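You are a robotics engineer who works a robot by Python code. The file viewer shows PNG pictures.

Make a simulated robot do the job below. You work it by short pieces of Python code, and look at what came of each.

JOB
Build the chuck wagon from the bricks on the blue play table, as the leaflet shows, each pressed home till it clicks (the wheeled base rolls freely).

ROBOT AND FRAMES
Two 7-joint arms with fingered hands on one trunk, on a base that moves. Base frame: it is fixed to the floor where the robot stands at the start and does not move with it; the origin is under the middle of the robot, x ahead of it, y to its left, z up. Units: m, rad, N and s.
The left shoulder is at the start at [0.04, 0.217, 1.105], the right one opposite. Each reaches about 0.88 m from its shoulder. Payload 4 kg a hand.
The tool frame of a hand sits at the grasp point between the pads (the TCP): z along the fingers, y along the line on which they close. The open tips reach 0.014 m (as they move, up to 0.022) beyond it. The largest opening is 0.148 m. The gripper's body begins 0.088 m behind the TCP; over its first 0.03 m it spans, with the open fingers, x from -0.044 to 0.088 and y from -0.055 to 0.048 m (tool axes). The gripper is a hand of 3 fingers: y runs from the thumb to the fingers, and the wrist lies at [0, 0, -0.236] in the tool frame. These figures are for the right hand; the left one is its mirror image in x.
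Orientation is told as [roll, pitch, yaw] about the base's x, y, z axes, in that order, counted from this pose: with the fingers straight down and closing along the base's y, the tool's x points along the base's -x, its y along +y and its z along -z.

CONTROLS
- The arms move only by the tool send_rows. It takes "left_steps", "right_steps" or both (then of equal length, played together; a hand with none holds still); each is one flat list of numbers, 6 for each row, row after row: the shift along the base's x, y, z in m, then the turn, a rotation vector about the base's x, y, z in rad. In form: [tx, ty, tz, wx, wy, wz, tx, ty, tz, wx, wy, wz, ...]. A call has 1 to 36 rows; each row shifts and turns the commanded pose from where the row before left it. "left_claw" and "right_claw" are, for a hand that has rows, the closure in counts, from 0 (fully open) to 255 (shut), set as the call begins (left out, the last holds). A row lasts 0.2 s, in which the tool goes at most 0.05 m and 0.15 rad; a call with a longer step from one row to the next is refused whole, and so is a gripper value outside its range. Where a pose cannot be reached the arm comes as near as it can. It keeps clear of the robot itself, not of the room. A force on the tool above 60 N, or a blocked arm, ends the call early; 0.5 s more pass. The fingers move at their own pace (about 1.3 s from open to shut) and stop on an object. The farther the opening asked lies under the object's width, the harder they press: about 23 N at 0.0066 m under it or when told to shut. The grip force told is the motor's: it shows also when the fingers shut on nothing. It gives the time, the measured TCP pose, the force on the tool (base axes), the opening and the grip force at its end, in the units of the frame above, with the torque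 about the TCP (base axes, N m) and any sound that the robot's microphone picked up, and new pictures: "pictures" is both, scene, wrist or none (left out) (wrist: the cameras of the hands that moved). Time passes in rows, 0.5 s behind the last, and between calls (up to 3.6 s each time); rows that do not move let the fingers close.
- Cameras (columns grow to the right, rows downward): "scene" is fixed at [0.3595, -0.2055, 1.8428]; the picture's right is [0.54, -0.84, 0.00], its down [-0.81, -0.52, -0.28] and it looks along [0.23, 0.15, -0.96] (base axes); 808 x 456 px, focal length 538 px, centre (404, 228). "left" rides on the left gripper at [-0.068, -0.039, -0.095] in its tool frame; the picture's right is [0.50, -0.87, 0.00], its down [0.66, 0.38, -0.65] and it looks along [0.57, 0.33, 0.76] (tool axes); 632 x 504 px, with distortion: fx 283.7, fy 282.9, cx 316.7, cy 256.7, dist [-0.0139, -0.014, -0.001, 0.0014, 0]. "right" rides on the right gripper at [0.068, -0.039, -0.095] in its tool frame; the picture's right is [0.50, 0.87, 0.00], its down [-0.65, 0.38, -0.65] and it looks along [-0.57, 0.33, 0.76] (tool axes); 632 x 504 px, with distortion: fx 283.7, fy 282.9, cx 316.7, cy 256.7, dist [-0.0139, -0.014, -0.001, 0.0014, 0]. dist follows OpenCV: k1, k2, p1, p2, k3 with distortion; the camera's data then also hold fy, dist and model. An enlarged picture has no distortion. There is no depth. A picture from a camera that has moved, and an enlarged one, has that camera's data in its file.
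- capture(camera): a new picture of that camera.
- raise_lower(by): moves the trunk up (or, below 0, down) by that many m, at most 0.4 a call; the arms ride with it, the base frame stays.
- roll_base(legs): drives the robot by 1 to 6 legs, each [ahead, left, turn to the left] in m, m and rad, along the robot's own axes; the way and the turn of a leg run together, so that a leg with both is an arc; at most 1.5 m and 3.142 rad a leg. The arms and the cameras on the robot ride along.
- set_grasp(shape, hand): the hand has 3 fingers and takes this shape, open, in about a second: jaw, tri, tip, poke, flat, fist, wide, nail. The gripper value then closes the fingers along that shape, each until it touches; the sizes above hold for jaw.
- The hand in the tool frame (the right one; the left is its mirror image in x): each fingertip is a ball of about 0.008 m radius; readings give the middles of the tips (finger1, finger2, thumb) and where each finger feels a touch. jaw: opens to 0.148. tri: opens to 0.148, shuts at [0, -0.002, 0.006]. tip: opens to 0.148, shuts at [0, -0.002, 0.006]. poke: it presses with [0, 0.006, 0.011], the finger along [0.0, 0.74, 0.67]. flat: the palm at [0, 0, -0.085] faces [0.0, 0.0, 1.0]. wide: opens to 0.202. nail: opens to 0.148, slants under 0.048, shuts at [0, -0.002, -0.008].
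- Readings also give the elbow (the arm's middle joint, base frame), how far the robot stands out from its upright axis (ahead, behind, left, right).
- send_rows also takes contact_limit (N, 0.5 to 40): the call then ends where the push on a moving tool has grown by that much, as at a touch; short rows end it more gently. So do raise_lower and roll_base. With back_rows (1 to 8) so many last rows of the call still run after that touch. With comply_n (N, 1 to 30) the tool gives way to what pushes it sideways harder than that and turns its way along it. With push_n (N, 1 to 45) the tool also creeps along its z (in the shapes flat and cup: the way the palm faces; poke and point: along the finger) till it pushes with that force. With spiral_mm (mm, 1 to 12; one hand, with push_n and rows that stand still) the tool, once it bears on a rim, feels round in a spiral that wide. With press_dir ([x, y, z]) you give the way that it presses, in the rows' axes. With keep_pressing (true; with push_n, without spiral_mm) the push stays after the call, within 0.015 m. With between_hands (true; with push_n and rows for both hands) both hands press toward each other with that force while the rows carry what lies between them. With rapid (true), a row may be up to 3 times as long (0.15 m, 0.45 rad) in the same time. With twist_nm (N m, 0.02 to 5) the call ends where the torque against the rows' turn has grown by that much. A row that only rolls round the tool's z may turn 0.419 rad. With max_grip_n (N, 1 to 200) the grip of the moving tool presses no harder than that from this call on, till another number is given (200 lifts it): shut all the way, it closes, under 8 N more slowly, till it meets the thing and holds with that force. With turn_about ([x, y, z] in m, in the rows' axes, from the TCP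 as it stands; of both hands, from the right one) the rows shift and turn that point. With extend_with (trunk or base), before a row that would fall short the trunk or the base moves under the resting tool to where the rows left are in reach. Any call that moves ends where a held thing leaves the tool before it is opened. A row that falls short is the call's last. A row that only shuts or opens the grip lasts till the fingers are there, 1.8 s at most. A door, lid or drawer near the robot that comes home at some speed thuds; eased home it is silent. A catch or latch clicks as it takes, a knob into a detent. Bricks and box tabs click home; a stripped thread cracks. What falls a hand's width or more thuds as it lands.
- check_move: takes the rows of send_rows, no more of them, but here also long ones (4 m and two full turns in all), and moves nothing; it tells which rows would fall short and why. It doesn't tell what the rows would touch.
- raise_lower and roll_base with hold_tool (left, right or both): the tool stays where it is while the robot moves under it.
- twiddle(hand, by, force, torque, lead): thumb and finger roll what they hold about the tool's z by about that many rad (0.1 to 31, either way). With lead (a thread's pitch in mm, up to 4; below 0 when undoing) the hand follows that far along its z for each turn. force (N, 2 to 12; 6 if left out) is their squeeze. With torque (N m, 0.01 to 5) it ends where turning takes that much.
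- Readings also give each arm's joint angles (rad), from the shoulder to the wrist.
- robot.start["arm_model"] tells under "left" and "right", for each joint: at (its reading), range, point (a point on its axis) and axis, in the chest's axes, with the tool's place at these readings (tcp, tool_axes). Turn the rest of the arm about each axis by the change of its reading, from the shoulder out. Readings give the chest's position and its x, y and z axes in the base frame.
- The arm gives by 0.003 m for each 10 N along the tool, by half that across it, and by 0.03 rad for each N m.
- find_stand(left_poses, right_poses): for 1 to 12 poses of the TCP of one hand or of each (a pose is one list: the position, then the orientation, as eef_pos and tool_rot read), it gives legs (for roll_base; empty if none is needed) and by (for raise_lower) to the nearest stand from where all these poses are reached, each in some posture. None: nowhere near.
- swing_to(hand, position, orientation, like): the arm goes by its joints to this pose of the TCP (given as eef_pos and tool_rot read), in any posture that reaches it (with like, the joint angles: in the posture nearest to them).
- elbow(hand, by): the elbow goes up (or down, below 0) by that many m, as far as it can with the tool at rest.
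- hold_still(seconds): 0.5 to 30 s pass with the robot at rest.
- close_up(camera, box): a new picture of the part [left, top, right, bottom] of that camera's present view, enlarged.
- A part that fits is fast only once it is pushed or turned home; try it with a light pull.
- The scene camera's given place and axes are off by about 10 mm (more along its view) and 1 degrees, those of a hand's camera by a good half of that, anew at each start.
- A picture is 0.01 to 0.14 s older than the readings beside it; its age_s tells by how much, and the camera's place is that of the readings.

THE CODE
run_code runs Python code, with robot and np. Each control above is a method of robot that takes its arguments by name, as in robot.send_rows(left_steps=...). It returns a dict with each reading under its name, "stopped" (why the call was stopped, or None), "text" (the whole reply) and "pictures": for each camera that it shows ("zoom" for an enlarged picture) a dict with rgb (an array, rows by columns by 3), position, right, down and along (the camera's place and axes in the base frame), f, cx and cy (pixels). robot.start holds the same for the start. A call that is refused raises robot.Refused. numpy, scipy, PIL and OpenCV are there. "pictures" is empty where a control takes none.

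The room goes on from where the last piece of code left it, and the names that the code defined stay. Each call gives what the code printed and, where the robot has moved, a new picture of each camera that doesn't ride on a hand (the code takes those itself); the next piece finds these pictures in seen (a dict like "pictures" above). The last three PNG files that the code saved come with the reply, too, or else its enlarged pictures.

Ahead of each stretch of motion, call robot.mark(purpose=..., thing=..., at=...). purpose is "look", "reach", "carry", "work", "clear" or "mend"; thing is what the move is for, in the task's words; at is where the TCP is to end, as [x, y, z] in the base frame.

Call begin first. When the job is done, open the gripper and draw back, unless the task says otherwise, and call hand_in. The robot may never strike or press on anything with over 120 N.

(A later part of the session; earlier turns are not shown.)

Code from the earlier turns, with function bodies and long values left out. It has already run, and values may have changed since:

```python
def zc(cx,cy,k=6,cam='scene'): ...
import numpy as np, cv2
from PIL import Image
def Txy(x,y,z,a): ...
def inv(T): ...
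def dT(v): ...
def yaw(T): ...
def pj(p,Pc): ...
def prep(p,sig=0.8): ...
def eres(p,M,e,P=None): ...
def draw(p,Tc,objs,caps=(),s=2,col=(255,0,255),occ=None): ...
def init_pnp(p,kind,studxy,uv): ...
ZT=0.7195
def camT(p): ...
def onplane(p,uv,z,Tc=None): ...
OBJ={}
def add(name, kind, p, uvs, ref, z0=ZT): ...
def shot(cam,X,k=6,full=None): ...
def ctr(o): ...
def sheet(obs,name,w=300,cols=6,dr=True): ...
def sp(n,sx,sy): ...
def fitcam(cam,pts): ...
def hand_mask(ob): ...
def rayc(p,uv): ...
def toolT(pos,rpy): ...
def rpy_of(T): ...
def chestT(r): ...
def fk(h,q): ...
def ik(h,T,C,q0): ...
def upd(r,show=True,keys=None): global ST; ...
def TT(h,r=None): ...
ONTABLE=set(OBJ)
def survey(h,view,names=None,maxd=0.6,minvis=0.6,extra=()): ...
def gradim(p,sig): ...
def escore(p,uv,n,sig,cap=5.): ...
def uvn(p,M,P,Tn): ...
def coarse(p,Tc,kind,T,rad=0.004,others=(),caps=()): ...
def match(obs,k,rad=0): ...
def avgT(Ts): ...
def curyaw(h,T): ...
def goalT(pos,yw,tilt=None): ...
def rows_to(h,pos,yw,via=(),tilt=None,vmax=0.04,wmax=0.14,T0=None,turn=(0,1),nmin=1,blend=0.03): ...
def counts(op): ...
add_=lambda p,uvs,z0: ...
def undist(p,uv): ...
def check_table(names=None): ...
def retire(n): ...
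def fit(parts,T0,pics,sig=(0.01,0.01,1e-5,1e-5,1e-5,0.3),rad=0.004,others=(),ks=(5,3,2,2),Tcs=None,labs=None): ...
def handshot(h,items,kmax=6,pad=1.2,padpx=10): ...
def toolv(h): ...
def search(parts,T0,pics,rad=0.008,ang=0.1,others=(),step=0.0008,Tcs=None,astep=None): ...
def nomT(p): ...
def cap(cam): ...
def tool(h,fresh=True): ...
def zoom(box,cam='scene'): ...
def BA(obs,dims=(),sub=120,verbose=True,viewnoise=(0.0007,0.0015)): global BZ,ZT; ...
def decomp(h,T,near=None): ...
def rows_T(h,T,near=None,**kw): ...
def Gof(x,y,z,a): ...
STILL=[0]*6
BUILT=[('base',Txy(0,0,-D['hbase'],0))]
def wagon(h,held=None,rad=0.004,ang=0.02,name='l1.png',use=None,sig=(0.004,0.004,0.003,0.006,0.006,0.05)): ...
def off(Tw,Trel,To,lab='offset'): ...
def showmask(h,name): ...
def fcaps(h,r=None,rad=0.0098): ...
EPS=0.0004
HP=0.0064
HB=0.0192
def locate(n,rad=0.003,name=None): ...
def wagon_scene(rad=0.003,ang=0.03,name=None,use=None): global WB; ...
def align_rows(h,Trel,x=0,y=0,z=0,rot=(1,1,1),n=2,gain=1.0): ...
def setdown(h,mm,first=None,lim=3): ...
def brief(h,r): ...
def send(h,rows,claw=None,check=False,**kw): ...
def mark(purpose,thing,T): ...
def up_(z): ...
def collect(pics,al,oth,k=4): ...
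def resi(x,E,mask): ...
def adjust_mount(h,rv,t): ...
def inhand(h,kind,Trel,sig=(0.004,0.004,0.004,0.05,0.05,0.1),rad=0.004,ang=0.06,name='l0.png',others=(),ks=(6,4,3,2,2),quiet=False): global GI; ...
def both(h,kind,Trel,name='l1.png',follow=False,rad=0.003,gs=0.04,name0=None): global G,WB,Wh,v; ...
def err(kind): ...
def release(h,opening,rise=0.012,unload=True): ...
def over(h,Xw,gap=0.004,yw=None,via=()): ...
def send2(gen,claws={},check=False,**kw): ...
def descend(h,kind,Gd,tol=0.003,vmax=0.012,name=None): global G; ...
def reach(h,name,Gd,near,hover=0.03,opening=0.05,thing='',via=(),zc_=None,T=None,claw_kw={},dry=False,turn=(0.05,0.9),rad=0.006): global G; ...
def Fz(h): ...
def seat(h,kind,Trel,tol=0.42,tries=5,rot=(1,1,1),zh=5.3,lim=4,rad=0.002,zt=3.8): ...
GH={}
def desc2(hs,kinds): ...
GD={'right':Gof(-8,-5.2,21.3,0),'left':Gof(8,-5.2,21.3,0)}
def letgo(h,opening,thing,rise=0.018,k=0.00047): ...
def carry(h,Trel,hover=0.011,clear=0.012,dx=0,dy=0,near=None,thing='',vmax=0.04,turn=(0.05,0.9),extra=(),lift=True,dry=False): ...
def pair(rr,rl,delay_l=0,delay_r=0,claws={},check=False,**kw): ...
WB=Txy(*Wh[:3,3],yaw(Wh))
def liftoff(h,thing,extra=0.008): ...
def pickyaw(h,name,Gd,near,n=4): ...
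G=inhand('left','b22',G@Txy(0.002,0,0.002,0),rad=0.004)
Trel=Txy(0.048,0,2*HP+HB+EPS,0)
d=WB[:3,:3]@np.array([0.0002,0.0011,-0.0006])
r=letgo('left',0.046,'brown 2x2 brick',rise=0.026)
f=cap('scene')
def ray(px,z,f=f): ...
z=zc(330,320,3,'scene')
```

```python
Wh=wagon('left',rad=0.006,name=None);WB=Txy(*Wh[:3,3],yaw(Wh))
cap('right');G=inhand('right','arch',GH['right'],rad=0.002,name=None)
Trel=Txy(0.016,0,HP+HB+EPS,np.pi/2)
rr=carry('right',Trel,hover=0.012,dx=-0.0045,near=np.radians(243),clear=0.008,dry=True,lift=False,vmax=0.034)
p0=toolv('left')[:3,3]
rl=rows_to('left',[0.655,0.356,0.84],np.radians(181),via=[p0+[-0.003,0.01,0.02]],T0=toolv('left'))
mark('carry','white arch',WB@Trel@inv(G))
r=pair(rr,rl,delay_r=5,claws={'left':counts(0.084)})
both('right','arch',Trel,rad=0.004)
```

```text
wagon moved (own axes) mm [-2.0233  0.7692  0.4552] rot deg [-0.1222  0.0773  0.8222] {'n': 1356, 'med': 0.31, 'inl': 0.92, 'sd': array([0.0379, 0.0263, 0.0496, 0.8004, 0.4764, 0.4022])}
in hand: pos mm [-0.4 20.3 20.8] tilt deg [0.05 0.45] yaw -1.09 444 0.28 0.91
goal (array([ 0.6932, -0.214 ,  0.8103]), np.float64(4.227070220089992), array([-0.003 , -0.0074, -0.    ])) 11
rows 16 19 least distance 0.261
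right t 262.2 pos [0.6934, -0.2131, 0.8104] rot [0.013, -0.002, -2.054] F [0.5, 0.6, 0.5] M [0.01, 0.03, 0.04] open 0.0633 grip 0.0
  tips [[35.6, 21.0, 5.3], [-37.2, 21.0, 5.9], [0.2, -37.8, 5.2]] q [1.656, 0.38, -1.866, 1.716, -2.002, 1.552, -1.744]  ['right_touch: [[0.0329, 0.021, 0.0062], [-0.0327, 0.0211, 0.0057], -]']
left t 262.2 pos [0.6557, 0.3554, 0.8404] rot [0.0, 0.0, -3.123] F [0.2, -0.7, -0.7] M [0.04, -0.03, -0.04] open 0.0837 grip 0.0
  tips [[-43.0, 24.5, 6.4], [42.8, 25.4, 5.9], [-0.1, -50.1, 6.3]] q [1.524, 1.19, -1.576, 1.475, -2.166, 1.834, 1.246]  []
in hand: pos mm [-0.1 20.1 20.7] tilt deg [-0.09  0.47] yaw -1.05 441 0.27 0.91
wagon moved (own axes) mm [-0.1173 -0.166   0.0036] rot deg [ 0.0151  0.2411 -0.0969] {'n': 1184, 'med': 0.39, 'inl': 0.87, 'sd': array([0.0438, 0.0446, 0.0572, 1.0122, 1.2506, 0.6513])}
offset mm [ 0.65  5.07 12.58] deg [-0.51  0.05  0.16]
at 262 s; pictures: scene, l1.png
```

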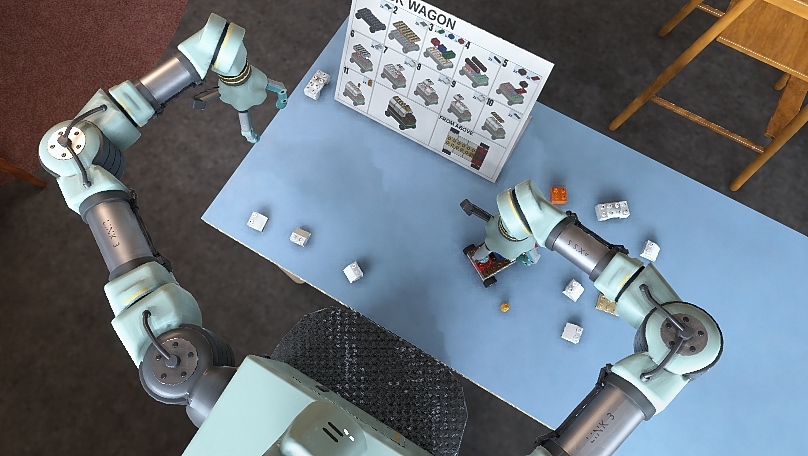

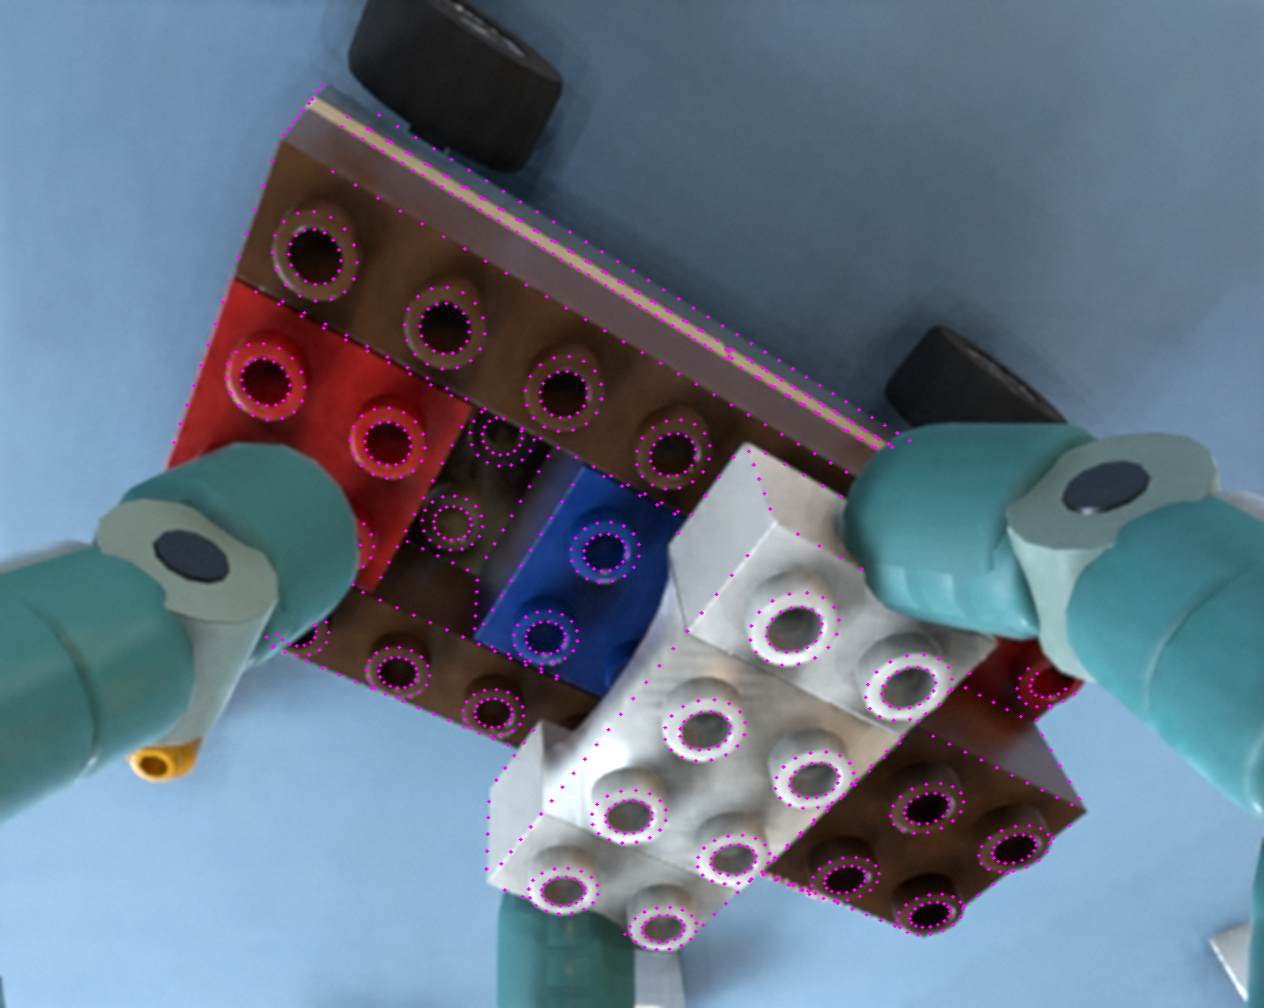

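```python
r=send('right',align_rows('right',Trel,0,0.5,5.9,n=3))
both('right','arch',Trel,rad=0.002,name=None)
print(seat('right','arch',Trel,tries=3))
```

```text
right t 263.3 pos [0.6983, -0.2174, 0.8051] rot [0.006, -0.001, -2.054] F [-0.1, 0.7, 0.1] M [0.03, 0.0, 0.0] open 0.0633 grip 0.1
  tips [[35.6, 21.0, 5.3], [-37.2, 21.0, 5.9], [0.2, -37.8, 5.2]] q [1.642, 0.384, -1.868, 1.693, -1.997, 1.538, -1.765]  ['right_touch: [[0.0317, 0.0209, 0.0063], [-0.0317, 0.0207, 0.0063], -]']
in hand: pos mm [-0.2 20.1 20.7] tilt deg [-0.06  0.55] yaw -1.03 436 0.25 0.92
wagon moved (own axes) mm [ 1.2482 -0.9018  0.4527] rot deg [-0.0674  0.1558  0.0613] {'n': 1166, 'med': 0.38, 'inl': 0.87, 'sd': array([0.0415, 0.0432, 0.0552, 1.0161, 1.2355, 0.6544])}
offset mm [0.42 0.49 5.85] deg [ 0.08 -0.12  0.16]
right t 264.0 pos [0.699, -0.2175, 0.8021] rot [0.004, 0.0, -2.062] F [-0.2, 1.0, -0.7] M [0.02, 0.01, 0.04] open 0.0633 grip 0.0
  tips [[35.6, 21.0, 5.3], [-36.6, 21.3, 6.4], [0.2, -37.8, 5.2]] q [1.639, 0.384, -1.868, 1.691, -1.998, 1.538, -1.758]  ['right_touch: [[0.0318, 0.0208, 0.0064], [-0.032, 0.0207, 0.0058], -]']
in hand: pos mm [-0.1 20.2 20.7] tilt deg [-0.1   0.27] yaw -1.09 447 0.28 0.91
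wagon moved (own axes) mm [ 0.0497  0.1131 -0.9947] rot deg [ 0.0145  0.3006 -0.1973] {'n': 1178, 'med': 0.44, 'inl': 0.84, 'sd': array([0.0441, 0.0463, 0.0591, 1.0898, 1.314 , 0.7109])}
offset mm [0.22 0.24 4.57] deg [-0.23 -0.13 -0.08]
right t 265.0 pos [0.6991, -0.2175, 0.8019] rot [0.004, 0.001, -2.063] F [-0.3, 0.3, 2.5] M [-0.03, -0.02, 0.02] open 0.0633 grip 0.0
  tips [[35.6, 21.0, 5.3], [-36.6, 21.3, 6.4], [0.2, -37.8, 5.2]] q [1.639, 0.384, -1.868, 1.689, -1.998, 1.538, -1.758]  ['right_touch: [[0.0319, 0.0211, 0.006], [-0.0316, 0.0213, 0.0056], -]']
in hand: pos mm [-0.1 20.2 20.6] tilt deg [-0.06  0.45] yaw -1.11 443 0.27 0.92
wagon moved (own axes) mm [ 0.1502 -0.0531 -0.0268] rot deg [ 0.0412  0.2919 -0.1451] {'n': 1180, 'med': 0.4, 'inl': 0.85, 'sd': array([0.0411, 0.0432, 0.0545, 1.0119, 1.2188, 0.6521])}
offset mm [0.33 0.35 4.49] deg [-0.05 -0.1   0.05]
right t 265.7 pos [0.6987, -0.2166, 0.8002] rot [0.005, -0.001, -2.063] F [-0.5, -0.9, 2.7] M [-0.08, -0.03, -0.01] open 0.0633 grip 0.1
  tips [[35.6, 21.0, 5.3], [-37.1, 21.2, 5.5], [0.2, -37.8, 5.2]] q [1.637, 0.382, -1.869, 1.688, -2.0, 1.538, -1.756]  ['right_touch: [[0.0307, 0.0209, 0.0057], [-0.032, 0.021, 0.0061], -]']
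in hand: pos mm [-0.2 20.1 20.4] tilt deg [0.03 0.56] yaw -1.15 448 0.28 0.91
wagon moved (own axes) mm [ 0.0969  0.6494 -0.7501] rot deg [0.0257 0.2361 0.0061] {'n': 1184, 'med': 0.42, 'inl': 0.83, 'sd': array([0.0421, 0.045 , 0.0565, 1.0491, 1.2407, 0.6767])}
offset mm [0.38 0.33 4.2 ] deg [-0.01  0.07  0.06]
False
at 266 s; pictures: scene, l1.png
```

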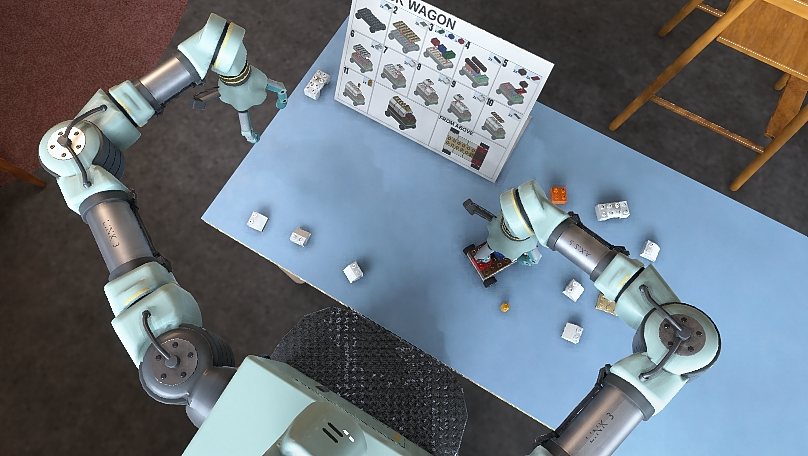

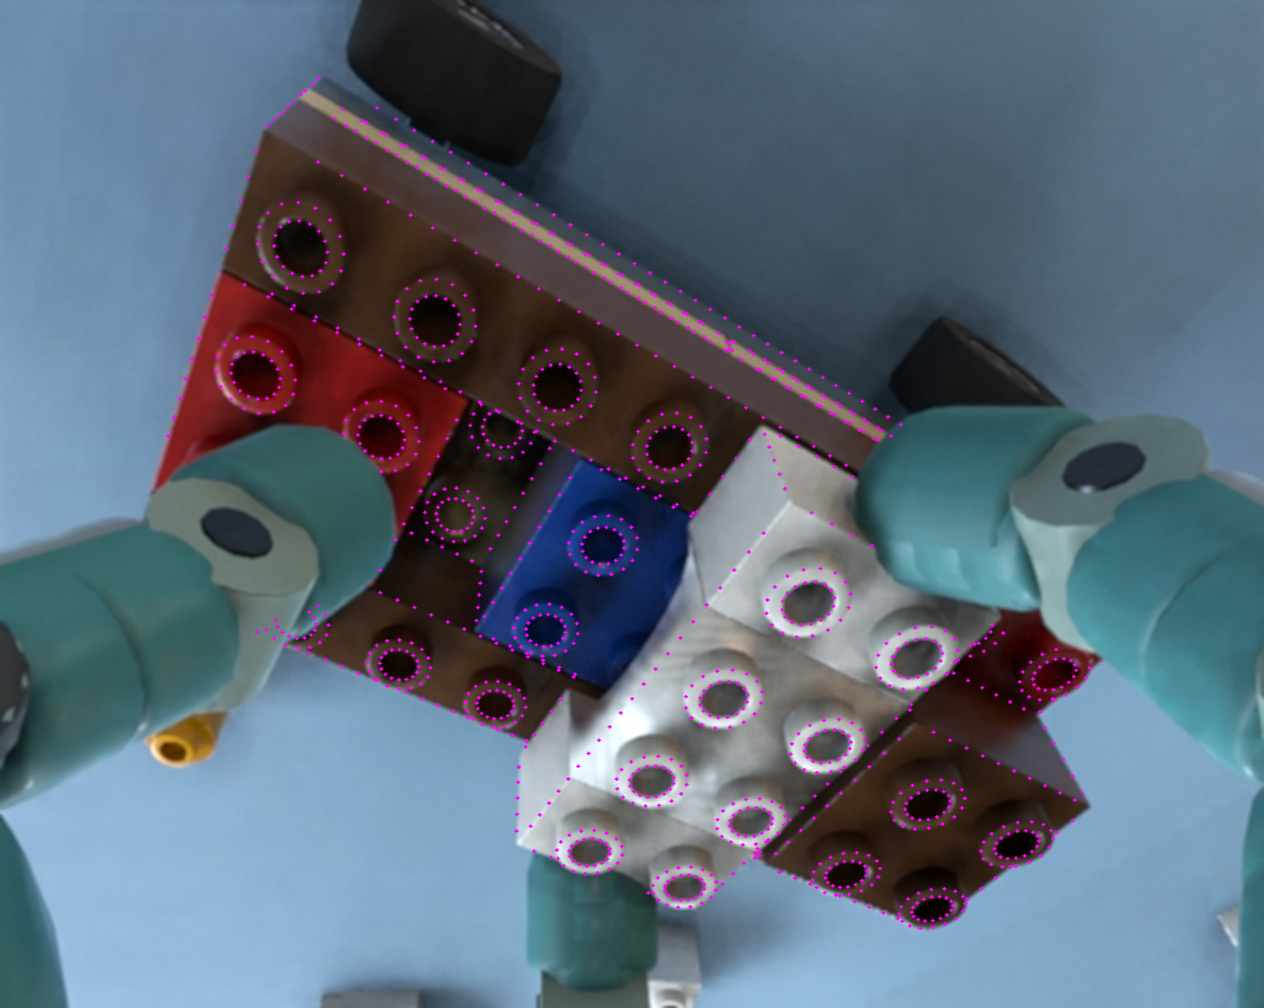

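```python
mark('work','white arch',WB@Trel@inv(G))
r=send('right',[STILL]*4,push_n=7.5,press_dir=[0,0,-1])
both('right','arch',Trel,rad=0.002)
```

```text
right t 266.9 pos [0.6983, -0.2171, 0.7998] rot [0.012, -0.001, -2.064] F [-0.8, -0.7, 6.5] M [-0.09, -0.13, -0.01] open 0.0633 grip 0.0
  tips [[35.6, 21.0, 5.3], [-37.1, 21.2, 5.5], [0.2, -37.8, 5.2]] q [1.637, 0.38, -1.871, 1.688, -2.004, 1.536, -1.752]  ['right_touch: [[0.0313, 0.0209, 0.0055], [-0.0315, 0.0205, 0.006], -]']
in hand: pos mm [-0.3 20.1 20.1] tilt deg [0.03 0.78] yaw -1.17 442 0.27 0.91
wagon moved (own axes) mm [-0.2785 -0.5939  0.4275] rot deg [-0.0224  0.1005 -0.0073] {'n': 1185, 'med': 0.41, 'inl': 0.86, 'sd': array([0.0417, 0.0444, 0.0552, 1.0294, 1.2324, 0.6737])}
offset mm [0.4  0.36 3.82] deg [-0.04  0.04  0.05]
at 267 s; pictures: scene, l1.png
```

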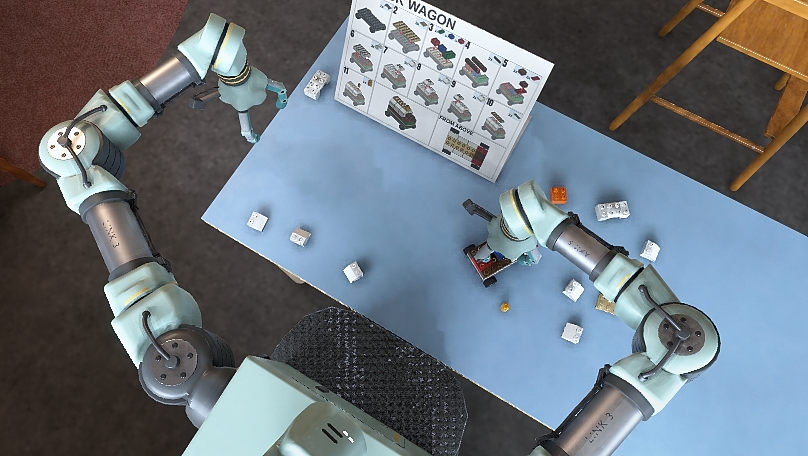

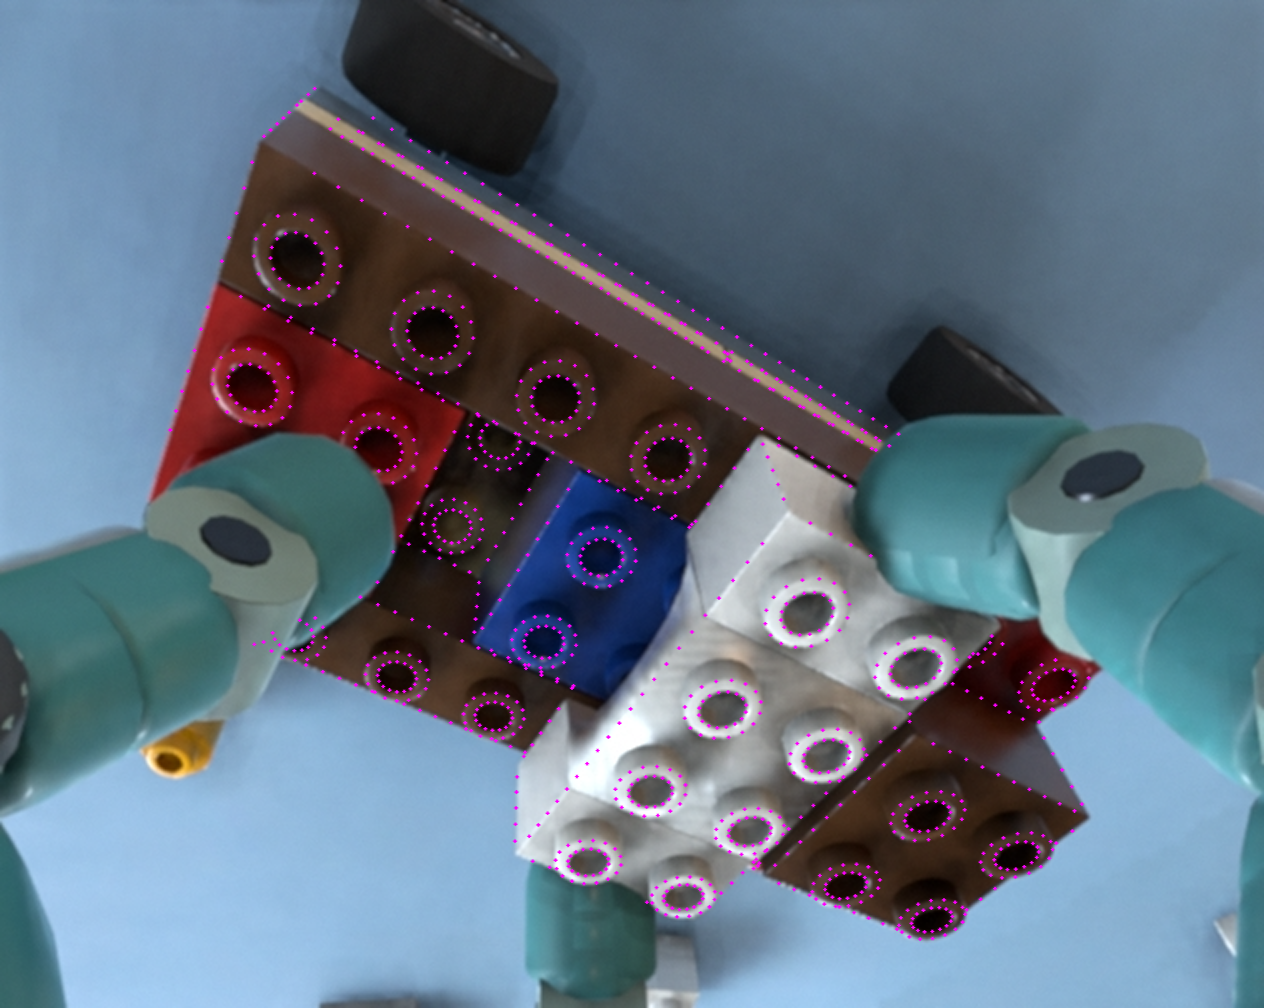

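```python
r=send('right',[STILL]*7,claw=counts(0.055),max_grip_n=16,push_n=16,press_dir=[0,0,-1])
both('right','arch',Trel,rad=0.005,name0=None)
```

```text
right t 269.3 pos [0.6982, -0.2168, 0.7949] rot [0.006, -0.001, -2.062] F [-2.5, -2.4, 16.2] M [0.03, 0.1, 0.05] open 0.0576 grip 0.0
  tips [[37.4, 19.0, 7.7], [-37.1, 19.2, 7.4], [-0.2, -32.1, 4.7]] q [1.623, 0.38, -1.873, 1.679, -2.005, 1.525, -1.756]  ['right_touch: [[0.0316, 0.0192, 0.0083], [-0.0316, 0.0183, 0.0078], [0.0051, -0.0352, 0.013]]']
in hand: pos mm [-0.1 16.  13.9] tilt deg [0.08 1.01] yaw -1.08 455 0.27 0.91
wagon moved (own axes) mm [-4.7931  0.1199  0.4324] rot deg [-0.1141  0.0209 -0.0368] {'n': 1122, 'med': 0.38, 'inl': 0.85, 'sd': array([0.039 , 0.0412, 0.0509, 0.9954, 1.1918, 0.6591])}
offset mm [0.34 0.19 3.45] deg [ 0.74 -0.05  0.1 ]
at 270 s; pictures: scene, l1.png
```

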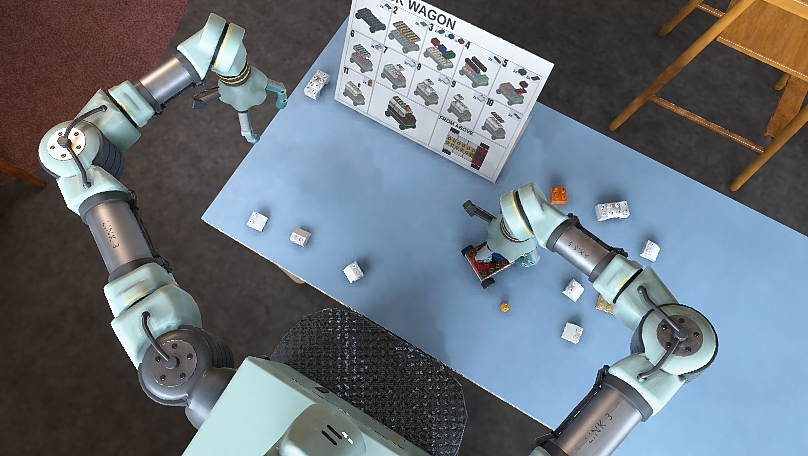

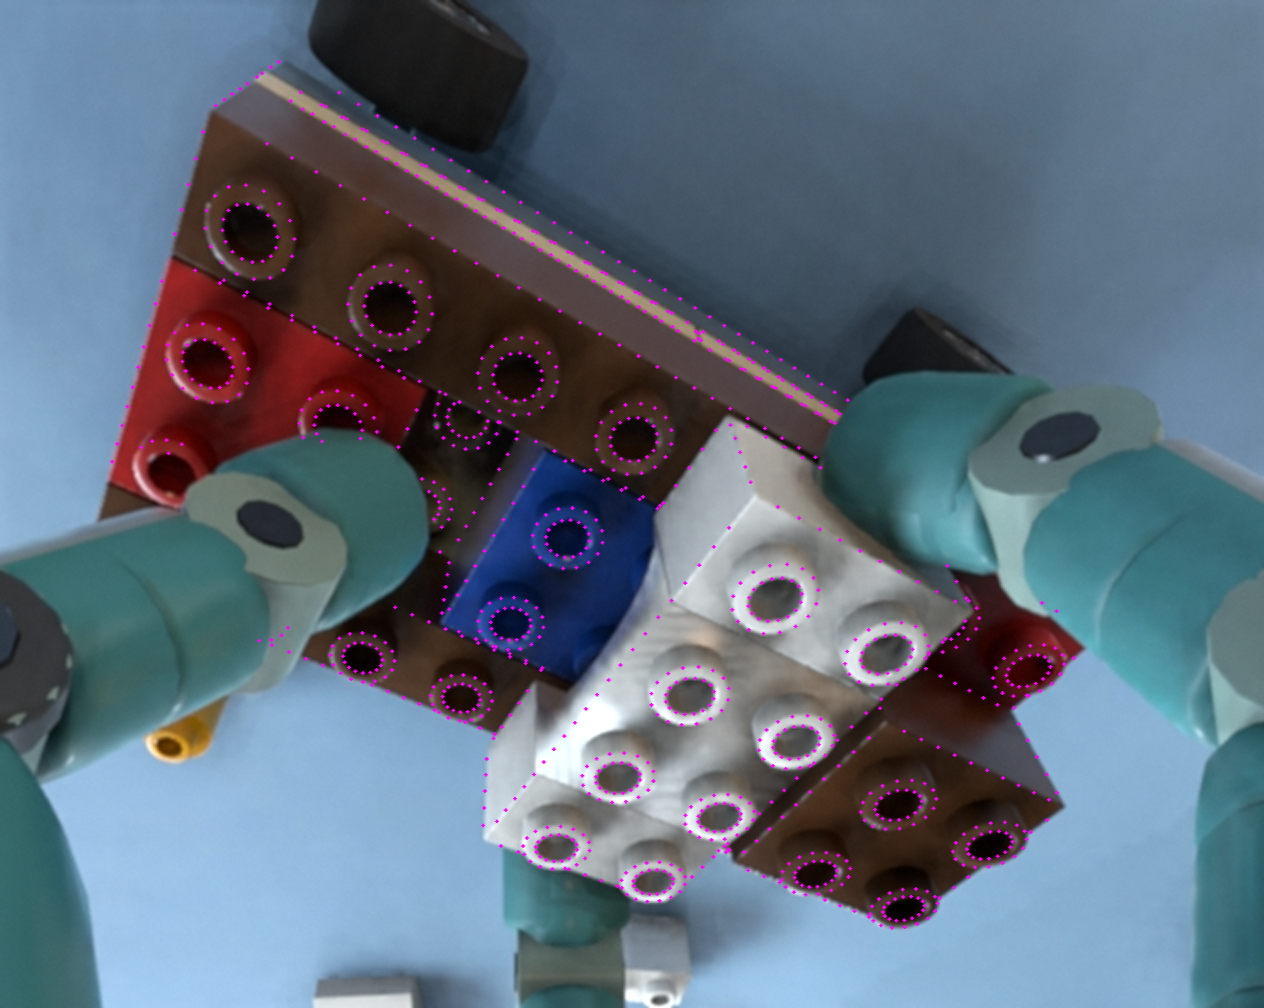

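```python
w=WB[:3,1]*np.radians(3);pv=toolv('right')[:3,:3]@np.array([0,0.0188,0.008])
r=send('right',[np.r_[0,0,0.0015,w]]*3,push_n=3,press_dir=[0,0,-1],turn_about=[float(x) for x in pv])
G=inv(toolv('right'))@WB@Trel@Txy(0,0,0.0034,0)
both('right','arch',Trel,rad=0.005,name0=None)
```

```text
right t 271.1 pos [0.6989, -0.2183, 0.7981] rot [-0.153, -0.002, -2.057] F [-0.6, -1.0, 1.6] M [-0.07, -0.07, 0.01] open 0.0591 grip 0.1
  tips [[36.7, 20.9, 7.0], [-36.0, 21.8, 7.6], [0.5, -35.6, 6.3]] q [1.595, 0.396, -1.831, 1.555, -1.845, 1.555, -1.948]  ['right_touch: [[0.0316, 0.0219, 0.0067], [-0.0321, 0.0213, 0.0063], -]']
in hand: pos mm [ 0.1 20.1 14.2] tilt deg [-0.22 -7.72] yaw -0.97 446 0.25 0.89
wagon moved (own axes) mm [ 3.3767 -0.8192  0.2298] rot deg [-0.0403  0.0948  0.1583] {'n': 1190, 'med': 0.43, 'inl': 0.86, 'sd': array([0.0405, 0.0427, 0.0546, 1.2069, 1.3586, 0.7466])}
offset mm [0.41 0.25 3.57] deg [ 0.93 -0.08  0.03]
at 271 s; pictures: scene, l1.png
```

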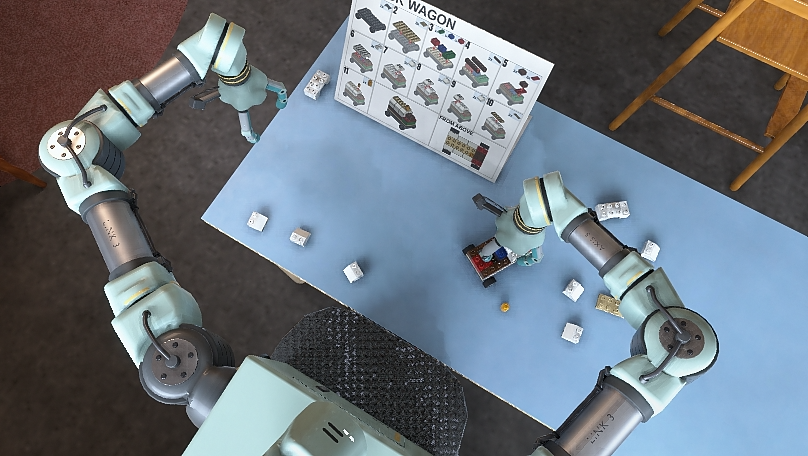

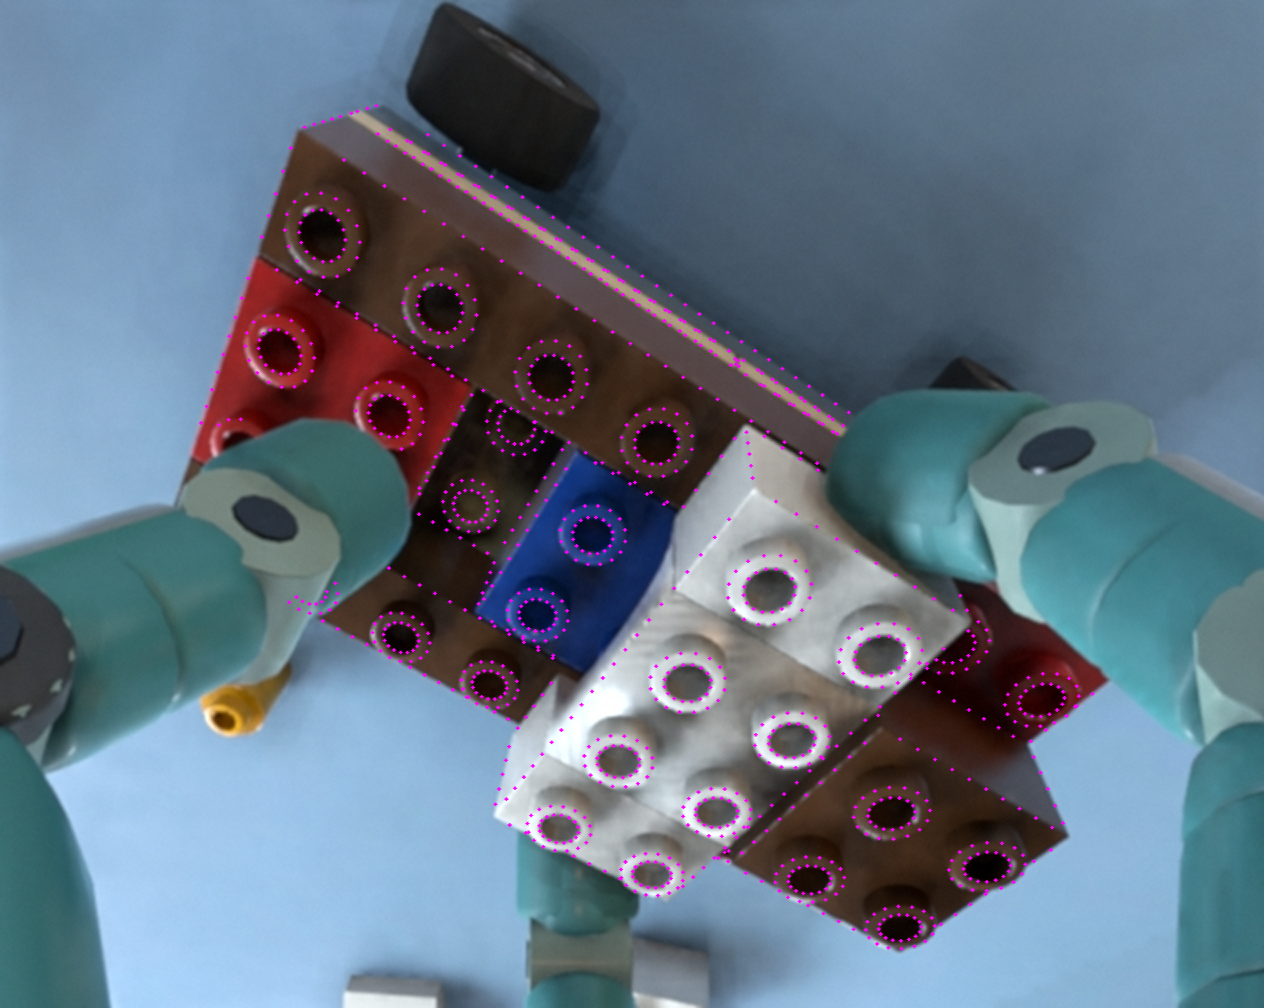

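```python
r=send('right',[STILL]*7,claw=counts(0.042),max_grip_n=22,push_n=16,press_dir=[0,0,-1])
G=G@Txy(0,0.005,0.002,0)
G=inhand('right','arch',G,rad=0.007,name=None)
both('right','arch',Trel,rad=0.007,name0=None)
```

```text
right t 274.4 pos [0.7009, -0.2185, 0.7897] rot [-0.148, 0.001, -2.061] F [-2.2, -3.8, 16.2] M [-0.13, -0.15, -0.04] open 0.049 grip 22.1
  tips [[36.2, 10.6, 4.5], [-36.9, 8.9, 3.1], [-0.5, -13.6, -1.3]] q [1.58, 0.391, -1.838, 1.541, -1.854, 1.539, -1.948]  ['right_touch: [[0.0314, 0.0098, 0.0038], [-0.0324, 0.0088, 0.0035], [-0.0005, -0.0085, -0.0015]]', 'heard: click']
in hand: pos mm [-0.3  9.1 10.6] tilt deg [ 0.06 -8.23] yaw -0.08 451 0.25 0.92
in hand: pos mm [-0.4  9.2 10.7] tilt deg [ 0.08 -8.28] yaw -0.11 449 0.24 0.93
wagon moved (own axes) mm [-8.5584  1.1802  0.1692] rot deg [-0.0035  0.1811 -0.9006] {'n': 1198, 'med': 0.43, 'inl': 0.87, 'sd': array([0.0328, 0.0378, 0.0458, 1.1872, 1.1131, 0.6521])}
offset mm [0.3  0.12 0.48] deg [-0.02  0.08 -0.07]
at 274 s; pictures: scene, l1.png
```

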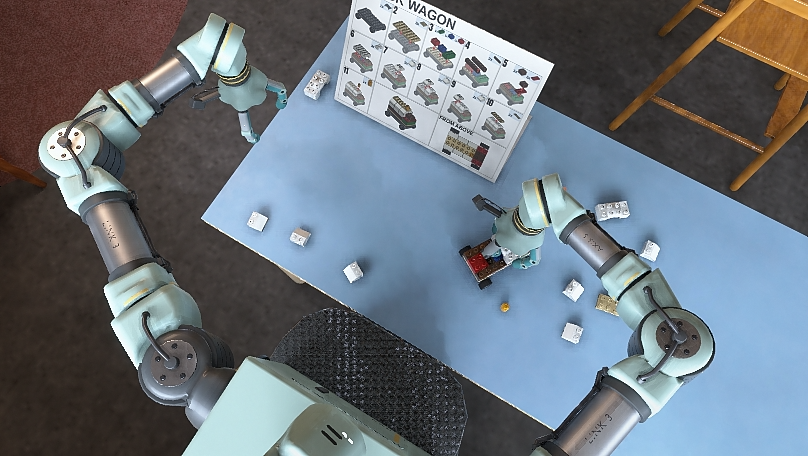

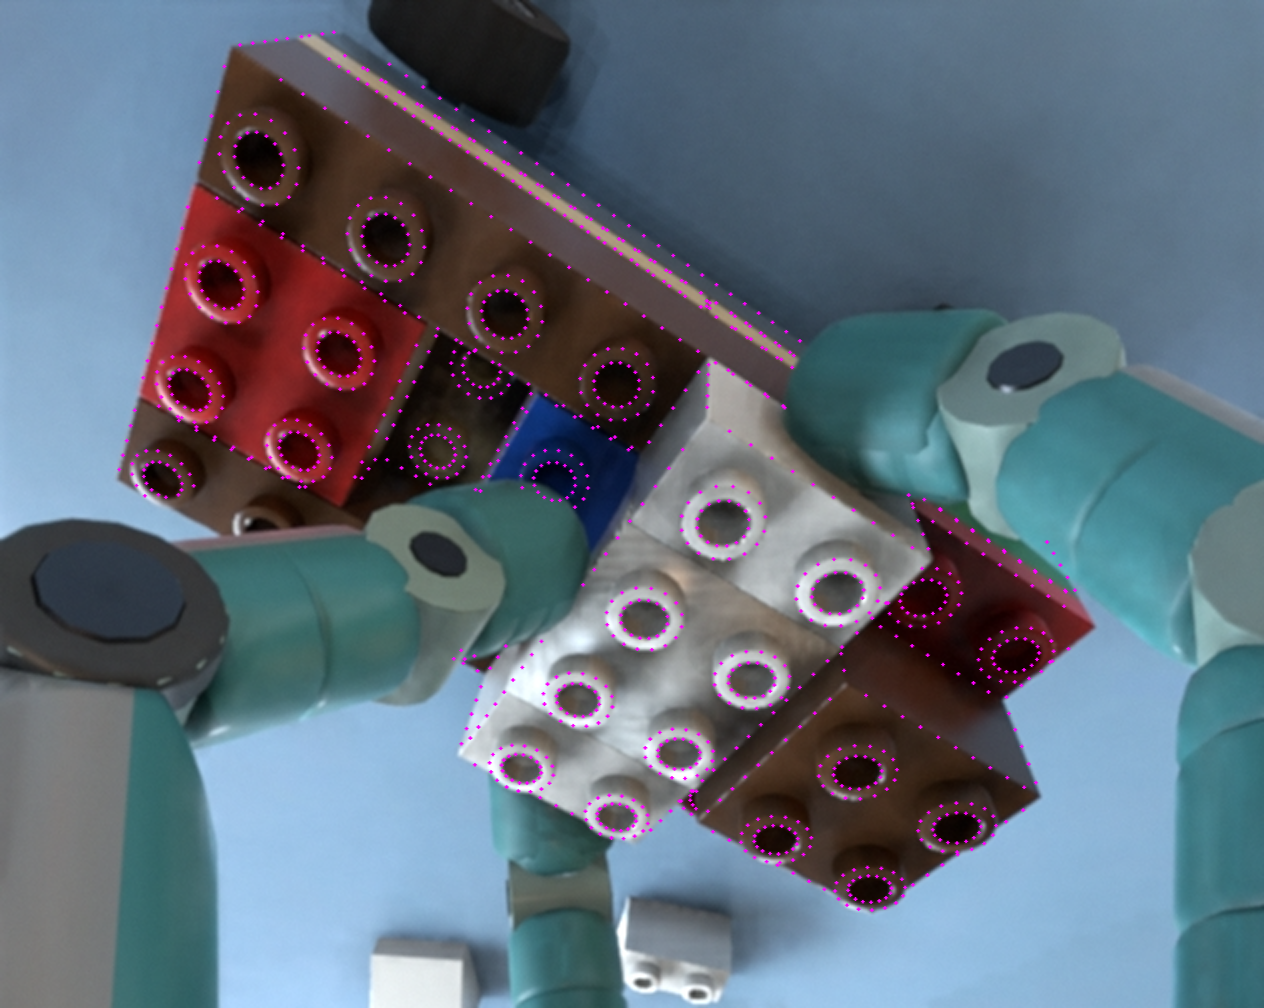

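```python
BUILT.append(('arch',Trel));ONTABLE.discard('a2')
mark('clear','white arch',toolv('right')[:3,3]+up_(0.05))
send('right',[[0,0,0.0038,0,0,0]]*2)
w=-WB[:3,1]*np.radians(2.8)
r=send('right',[[0,0,0.004,0,0,0],[0,0,0.008,0,0,0],[0,0,0.014,0,0,0],np.r_[0,0,0.014,w],np.r_[0,0,0.012,w],np.r_[0,0,0.006,w]],claw=counts(0.084))
Wh=wagon('right',rad=0.012,ang=0.03);WB=Txy(*Wh[:3,3],yaw(Wh));print(WB[:3,3],np.degrees(yaw(WB)))
```

```text
right t 275.2 pos [0.6996, -0.2174, 0.7913] rot [-0.151, 0.001, -2.063] F [-1.0, -1.2, 2.2] M [-0.12, -0.1, -0.06] open 0.0476 grip 21.8
  tips [[36.2, 10.6, 4.5], [-37.5, 10.5, 5.4], [-0.5, -13.6, -1.3]] q [1.583, 0.396, -1.836, 1.552, -1.854, 1.539, -1.939]  ['right_touch: [[0.031, 0.0104, 0.0038], [-0.0323, 0.0104, 0.0049], [0.0001, -0.0081, -0.0017]]']
right t 277.5 pos [0.6989, -0.2168, 0.8466] rot [-0.011, 0.0, -2.063] F [-0.3, -0.1, 0.2] M [0.03, 0.01, -0.01] open 0.0843 grip 0.1
  tips [[44.0, 25.1, 5.9], [-44.3, 24.9, 6.5], [0.2, -50.0, 5.4]] q [1.724, 0.396, -1.845, 1.693, -1.922, 1.595, -1.81]  []
wagon moved (own axes) mm [-1.7537  0.3257 -0.6568] rot deg [-0.0867  0.1362  0.22  ] {'n': 2002, 'med': 0.35, 'inl': 0.89, 'sd': array([0.0354, 0.0318, 0.0526, 0.8972, 1.0333, 0.4472])}
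[ 0.6914 -0.214   0.751 ] -27.65697696528561
at 278 s; pictures: scene, l1.png
```

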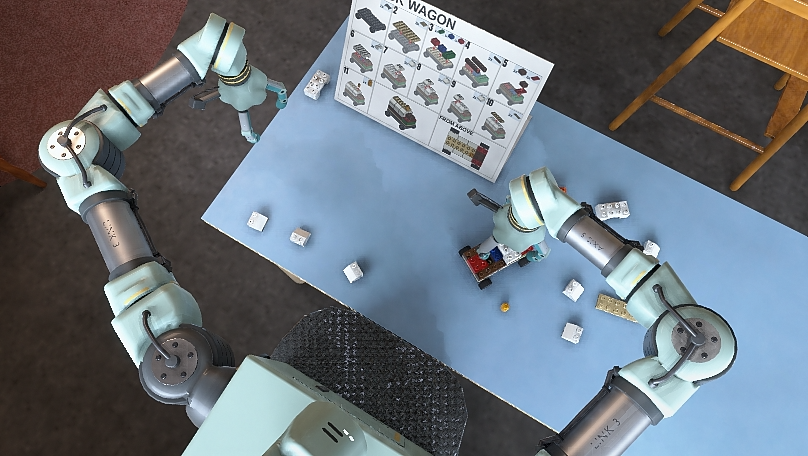

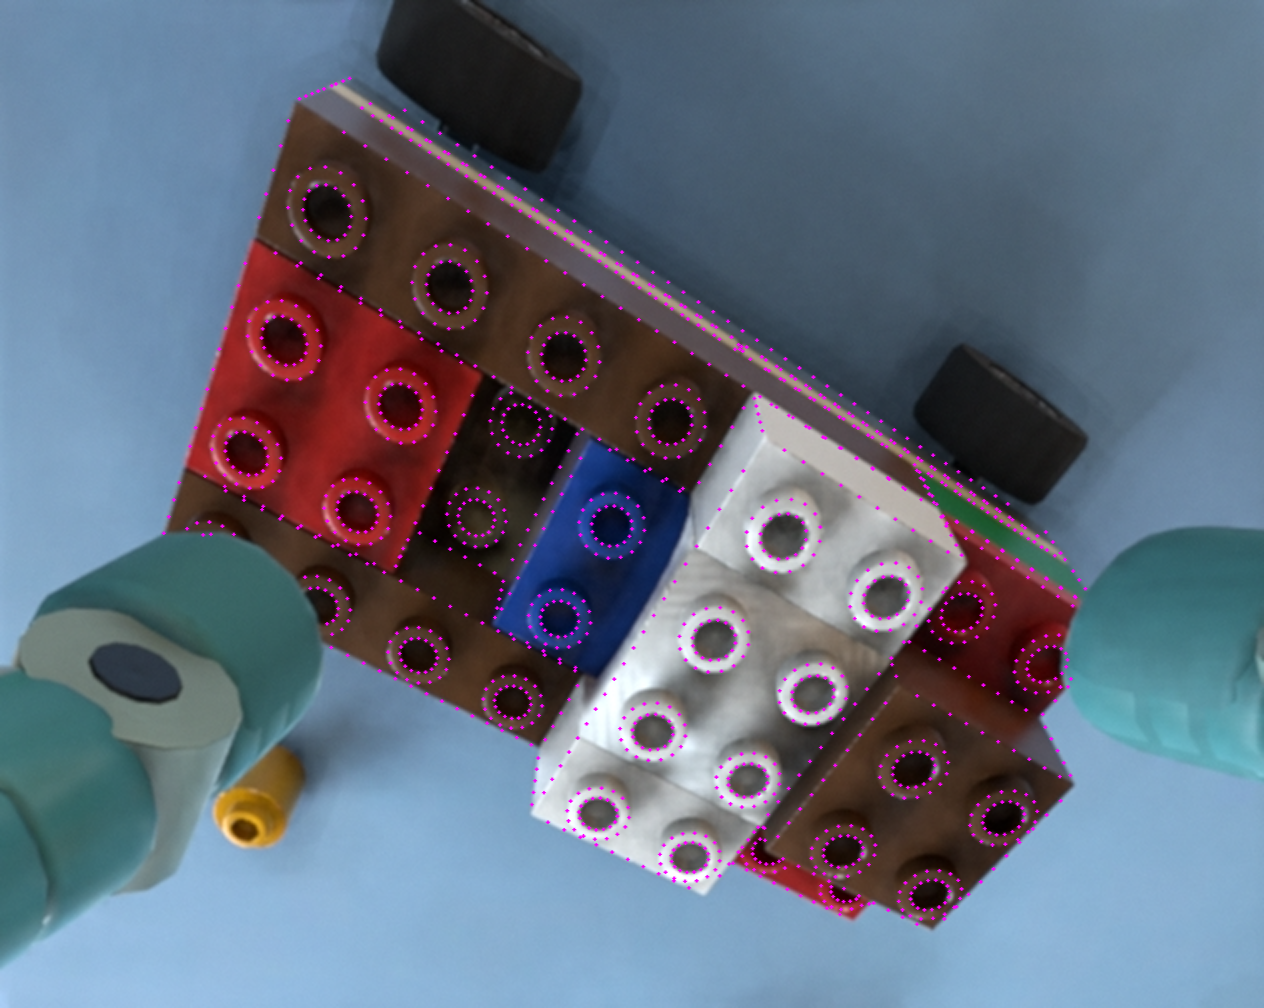

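```python
GD['left']=Gof(0,22.3,21.5,0)
pickyaw('left','a3',GD['left'],184,2)
mark('reach','white arch',OBJ['a3']['T']@inv(GD['left']))
r=robot.roll_base(legs=[[-0.010,0.10,-0.18]]);upd(r,False)
print([l for l in r['text'].split('\n') if l.startswith(('robot x','stop','heard'))],r['stopped'])
for h in('left','right'): cap(h);print(h,toolv(h)[:3,3],np.degrees(curyaw(h,toolv(h))))
OBJ['a3']['T']=locate('a3')
```

```text
['robot x, y, heading: [0.1914, -0.0679, -0.134]'] None
left [0.7357 0.3632 0.8393] 170.64554490686433
right [ 0.6756 -0.21    0.8469] 231.40340349755172
a3 scene: moved [0. 0. 0.] yaw 3.9 score 0.64 0.18 0.93
at 280 s; pictures: scene, 927_zoom.png
```

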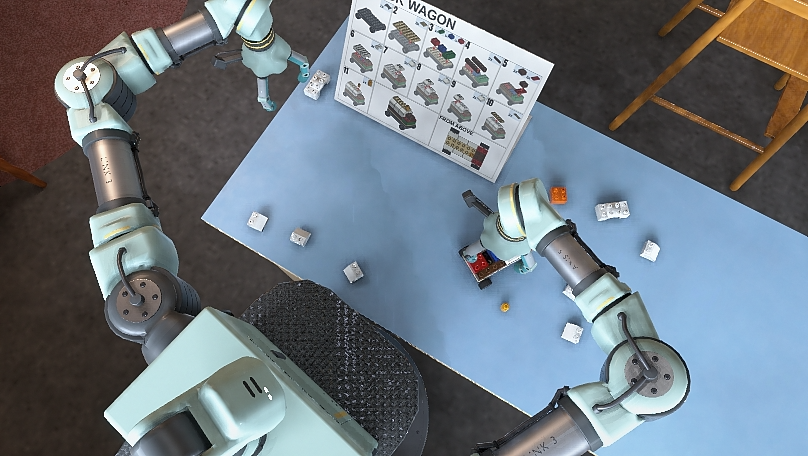

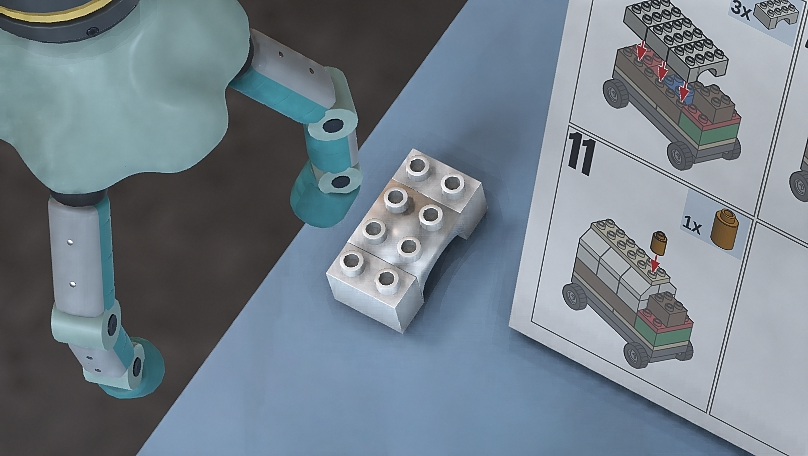

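```python
GD['left']=Gof(0,22.3,20.3,0)
Tl=OBJ['a3']['T']@inv(GD['left']);Hl=Tl.copy();Hl[2,3]+=0.03
rr=rows_to('right',[0.727,-0.479,0.835],np.radians(111),T0=toolv('right'))
rl=rows_T('left',Hl,near=np.radians(184),via=[Hl[:3,3]+[-0.015,0.003,0.03]],T0=toolv('left'),vmax=0.02)
r=pair(rr,rl)
G=inhand('left','arch',inv(toolv('left'))@OBJ['a3']['T'],rad=0.007)
```

```text
rows 19 7 least distance 0.587
right t 283.8 pos [0.7265, -0.4782, 0.8365] rot [0.005, 0.0, 1.942] F [0.4, 0.0, -0.4] M [0.01, 0.0, -0.01] open 0.0843 grip 0.1
  tips [[44.0, 25.1, 5.9], [-44.3, 24.9, 6.5], [0.2, -50.0, 5.4]] q [1.632, 0.759, -1.777, 1.281, -2.007, 1.714, -0.517]  []
left t 283.8 pos [0.8189, 0.3667, 0.7676] rot [0.0, 0.004, -3.071] F [0.0, 0.0, 0.2] M [0.02, -0.01, 0.02] open 0.0838 grip 0.2
  tips [[-43.0, 24.5, 6.4], [42.8, 25.4, 5.9], [-0.1, -50.1, 6.3]] q [1.377, 0.904, -1.527, 0.922, -2.11, 1.682, 1.279]  []
in hand: pos mm [ 1.6 22.1 49.6] tilt deg [ 0.09 -0.15] yaw 0.08 463 0.24 0.88
at 284 s; pictures: scene, l0.png
```

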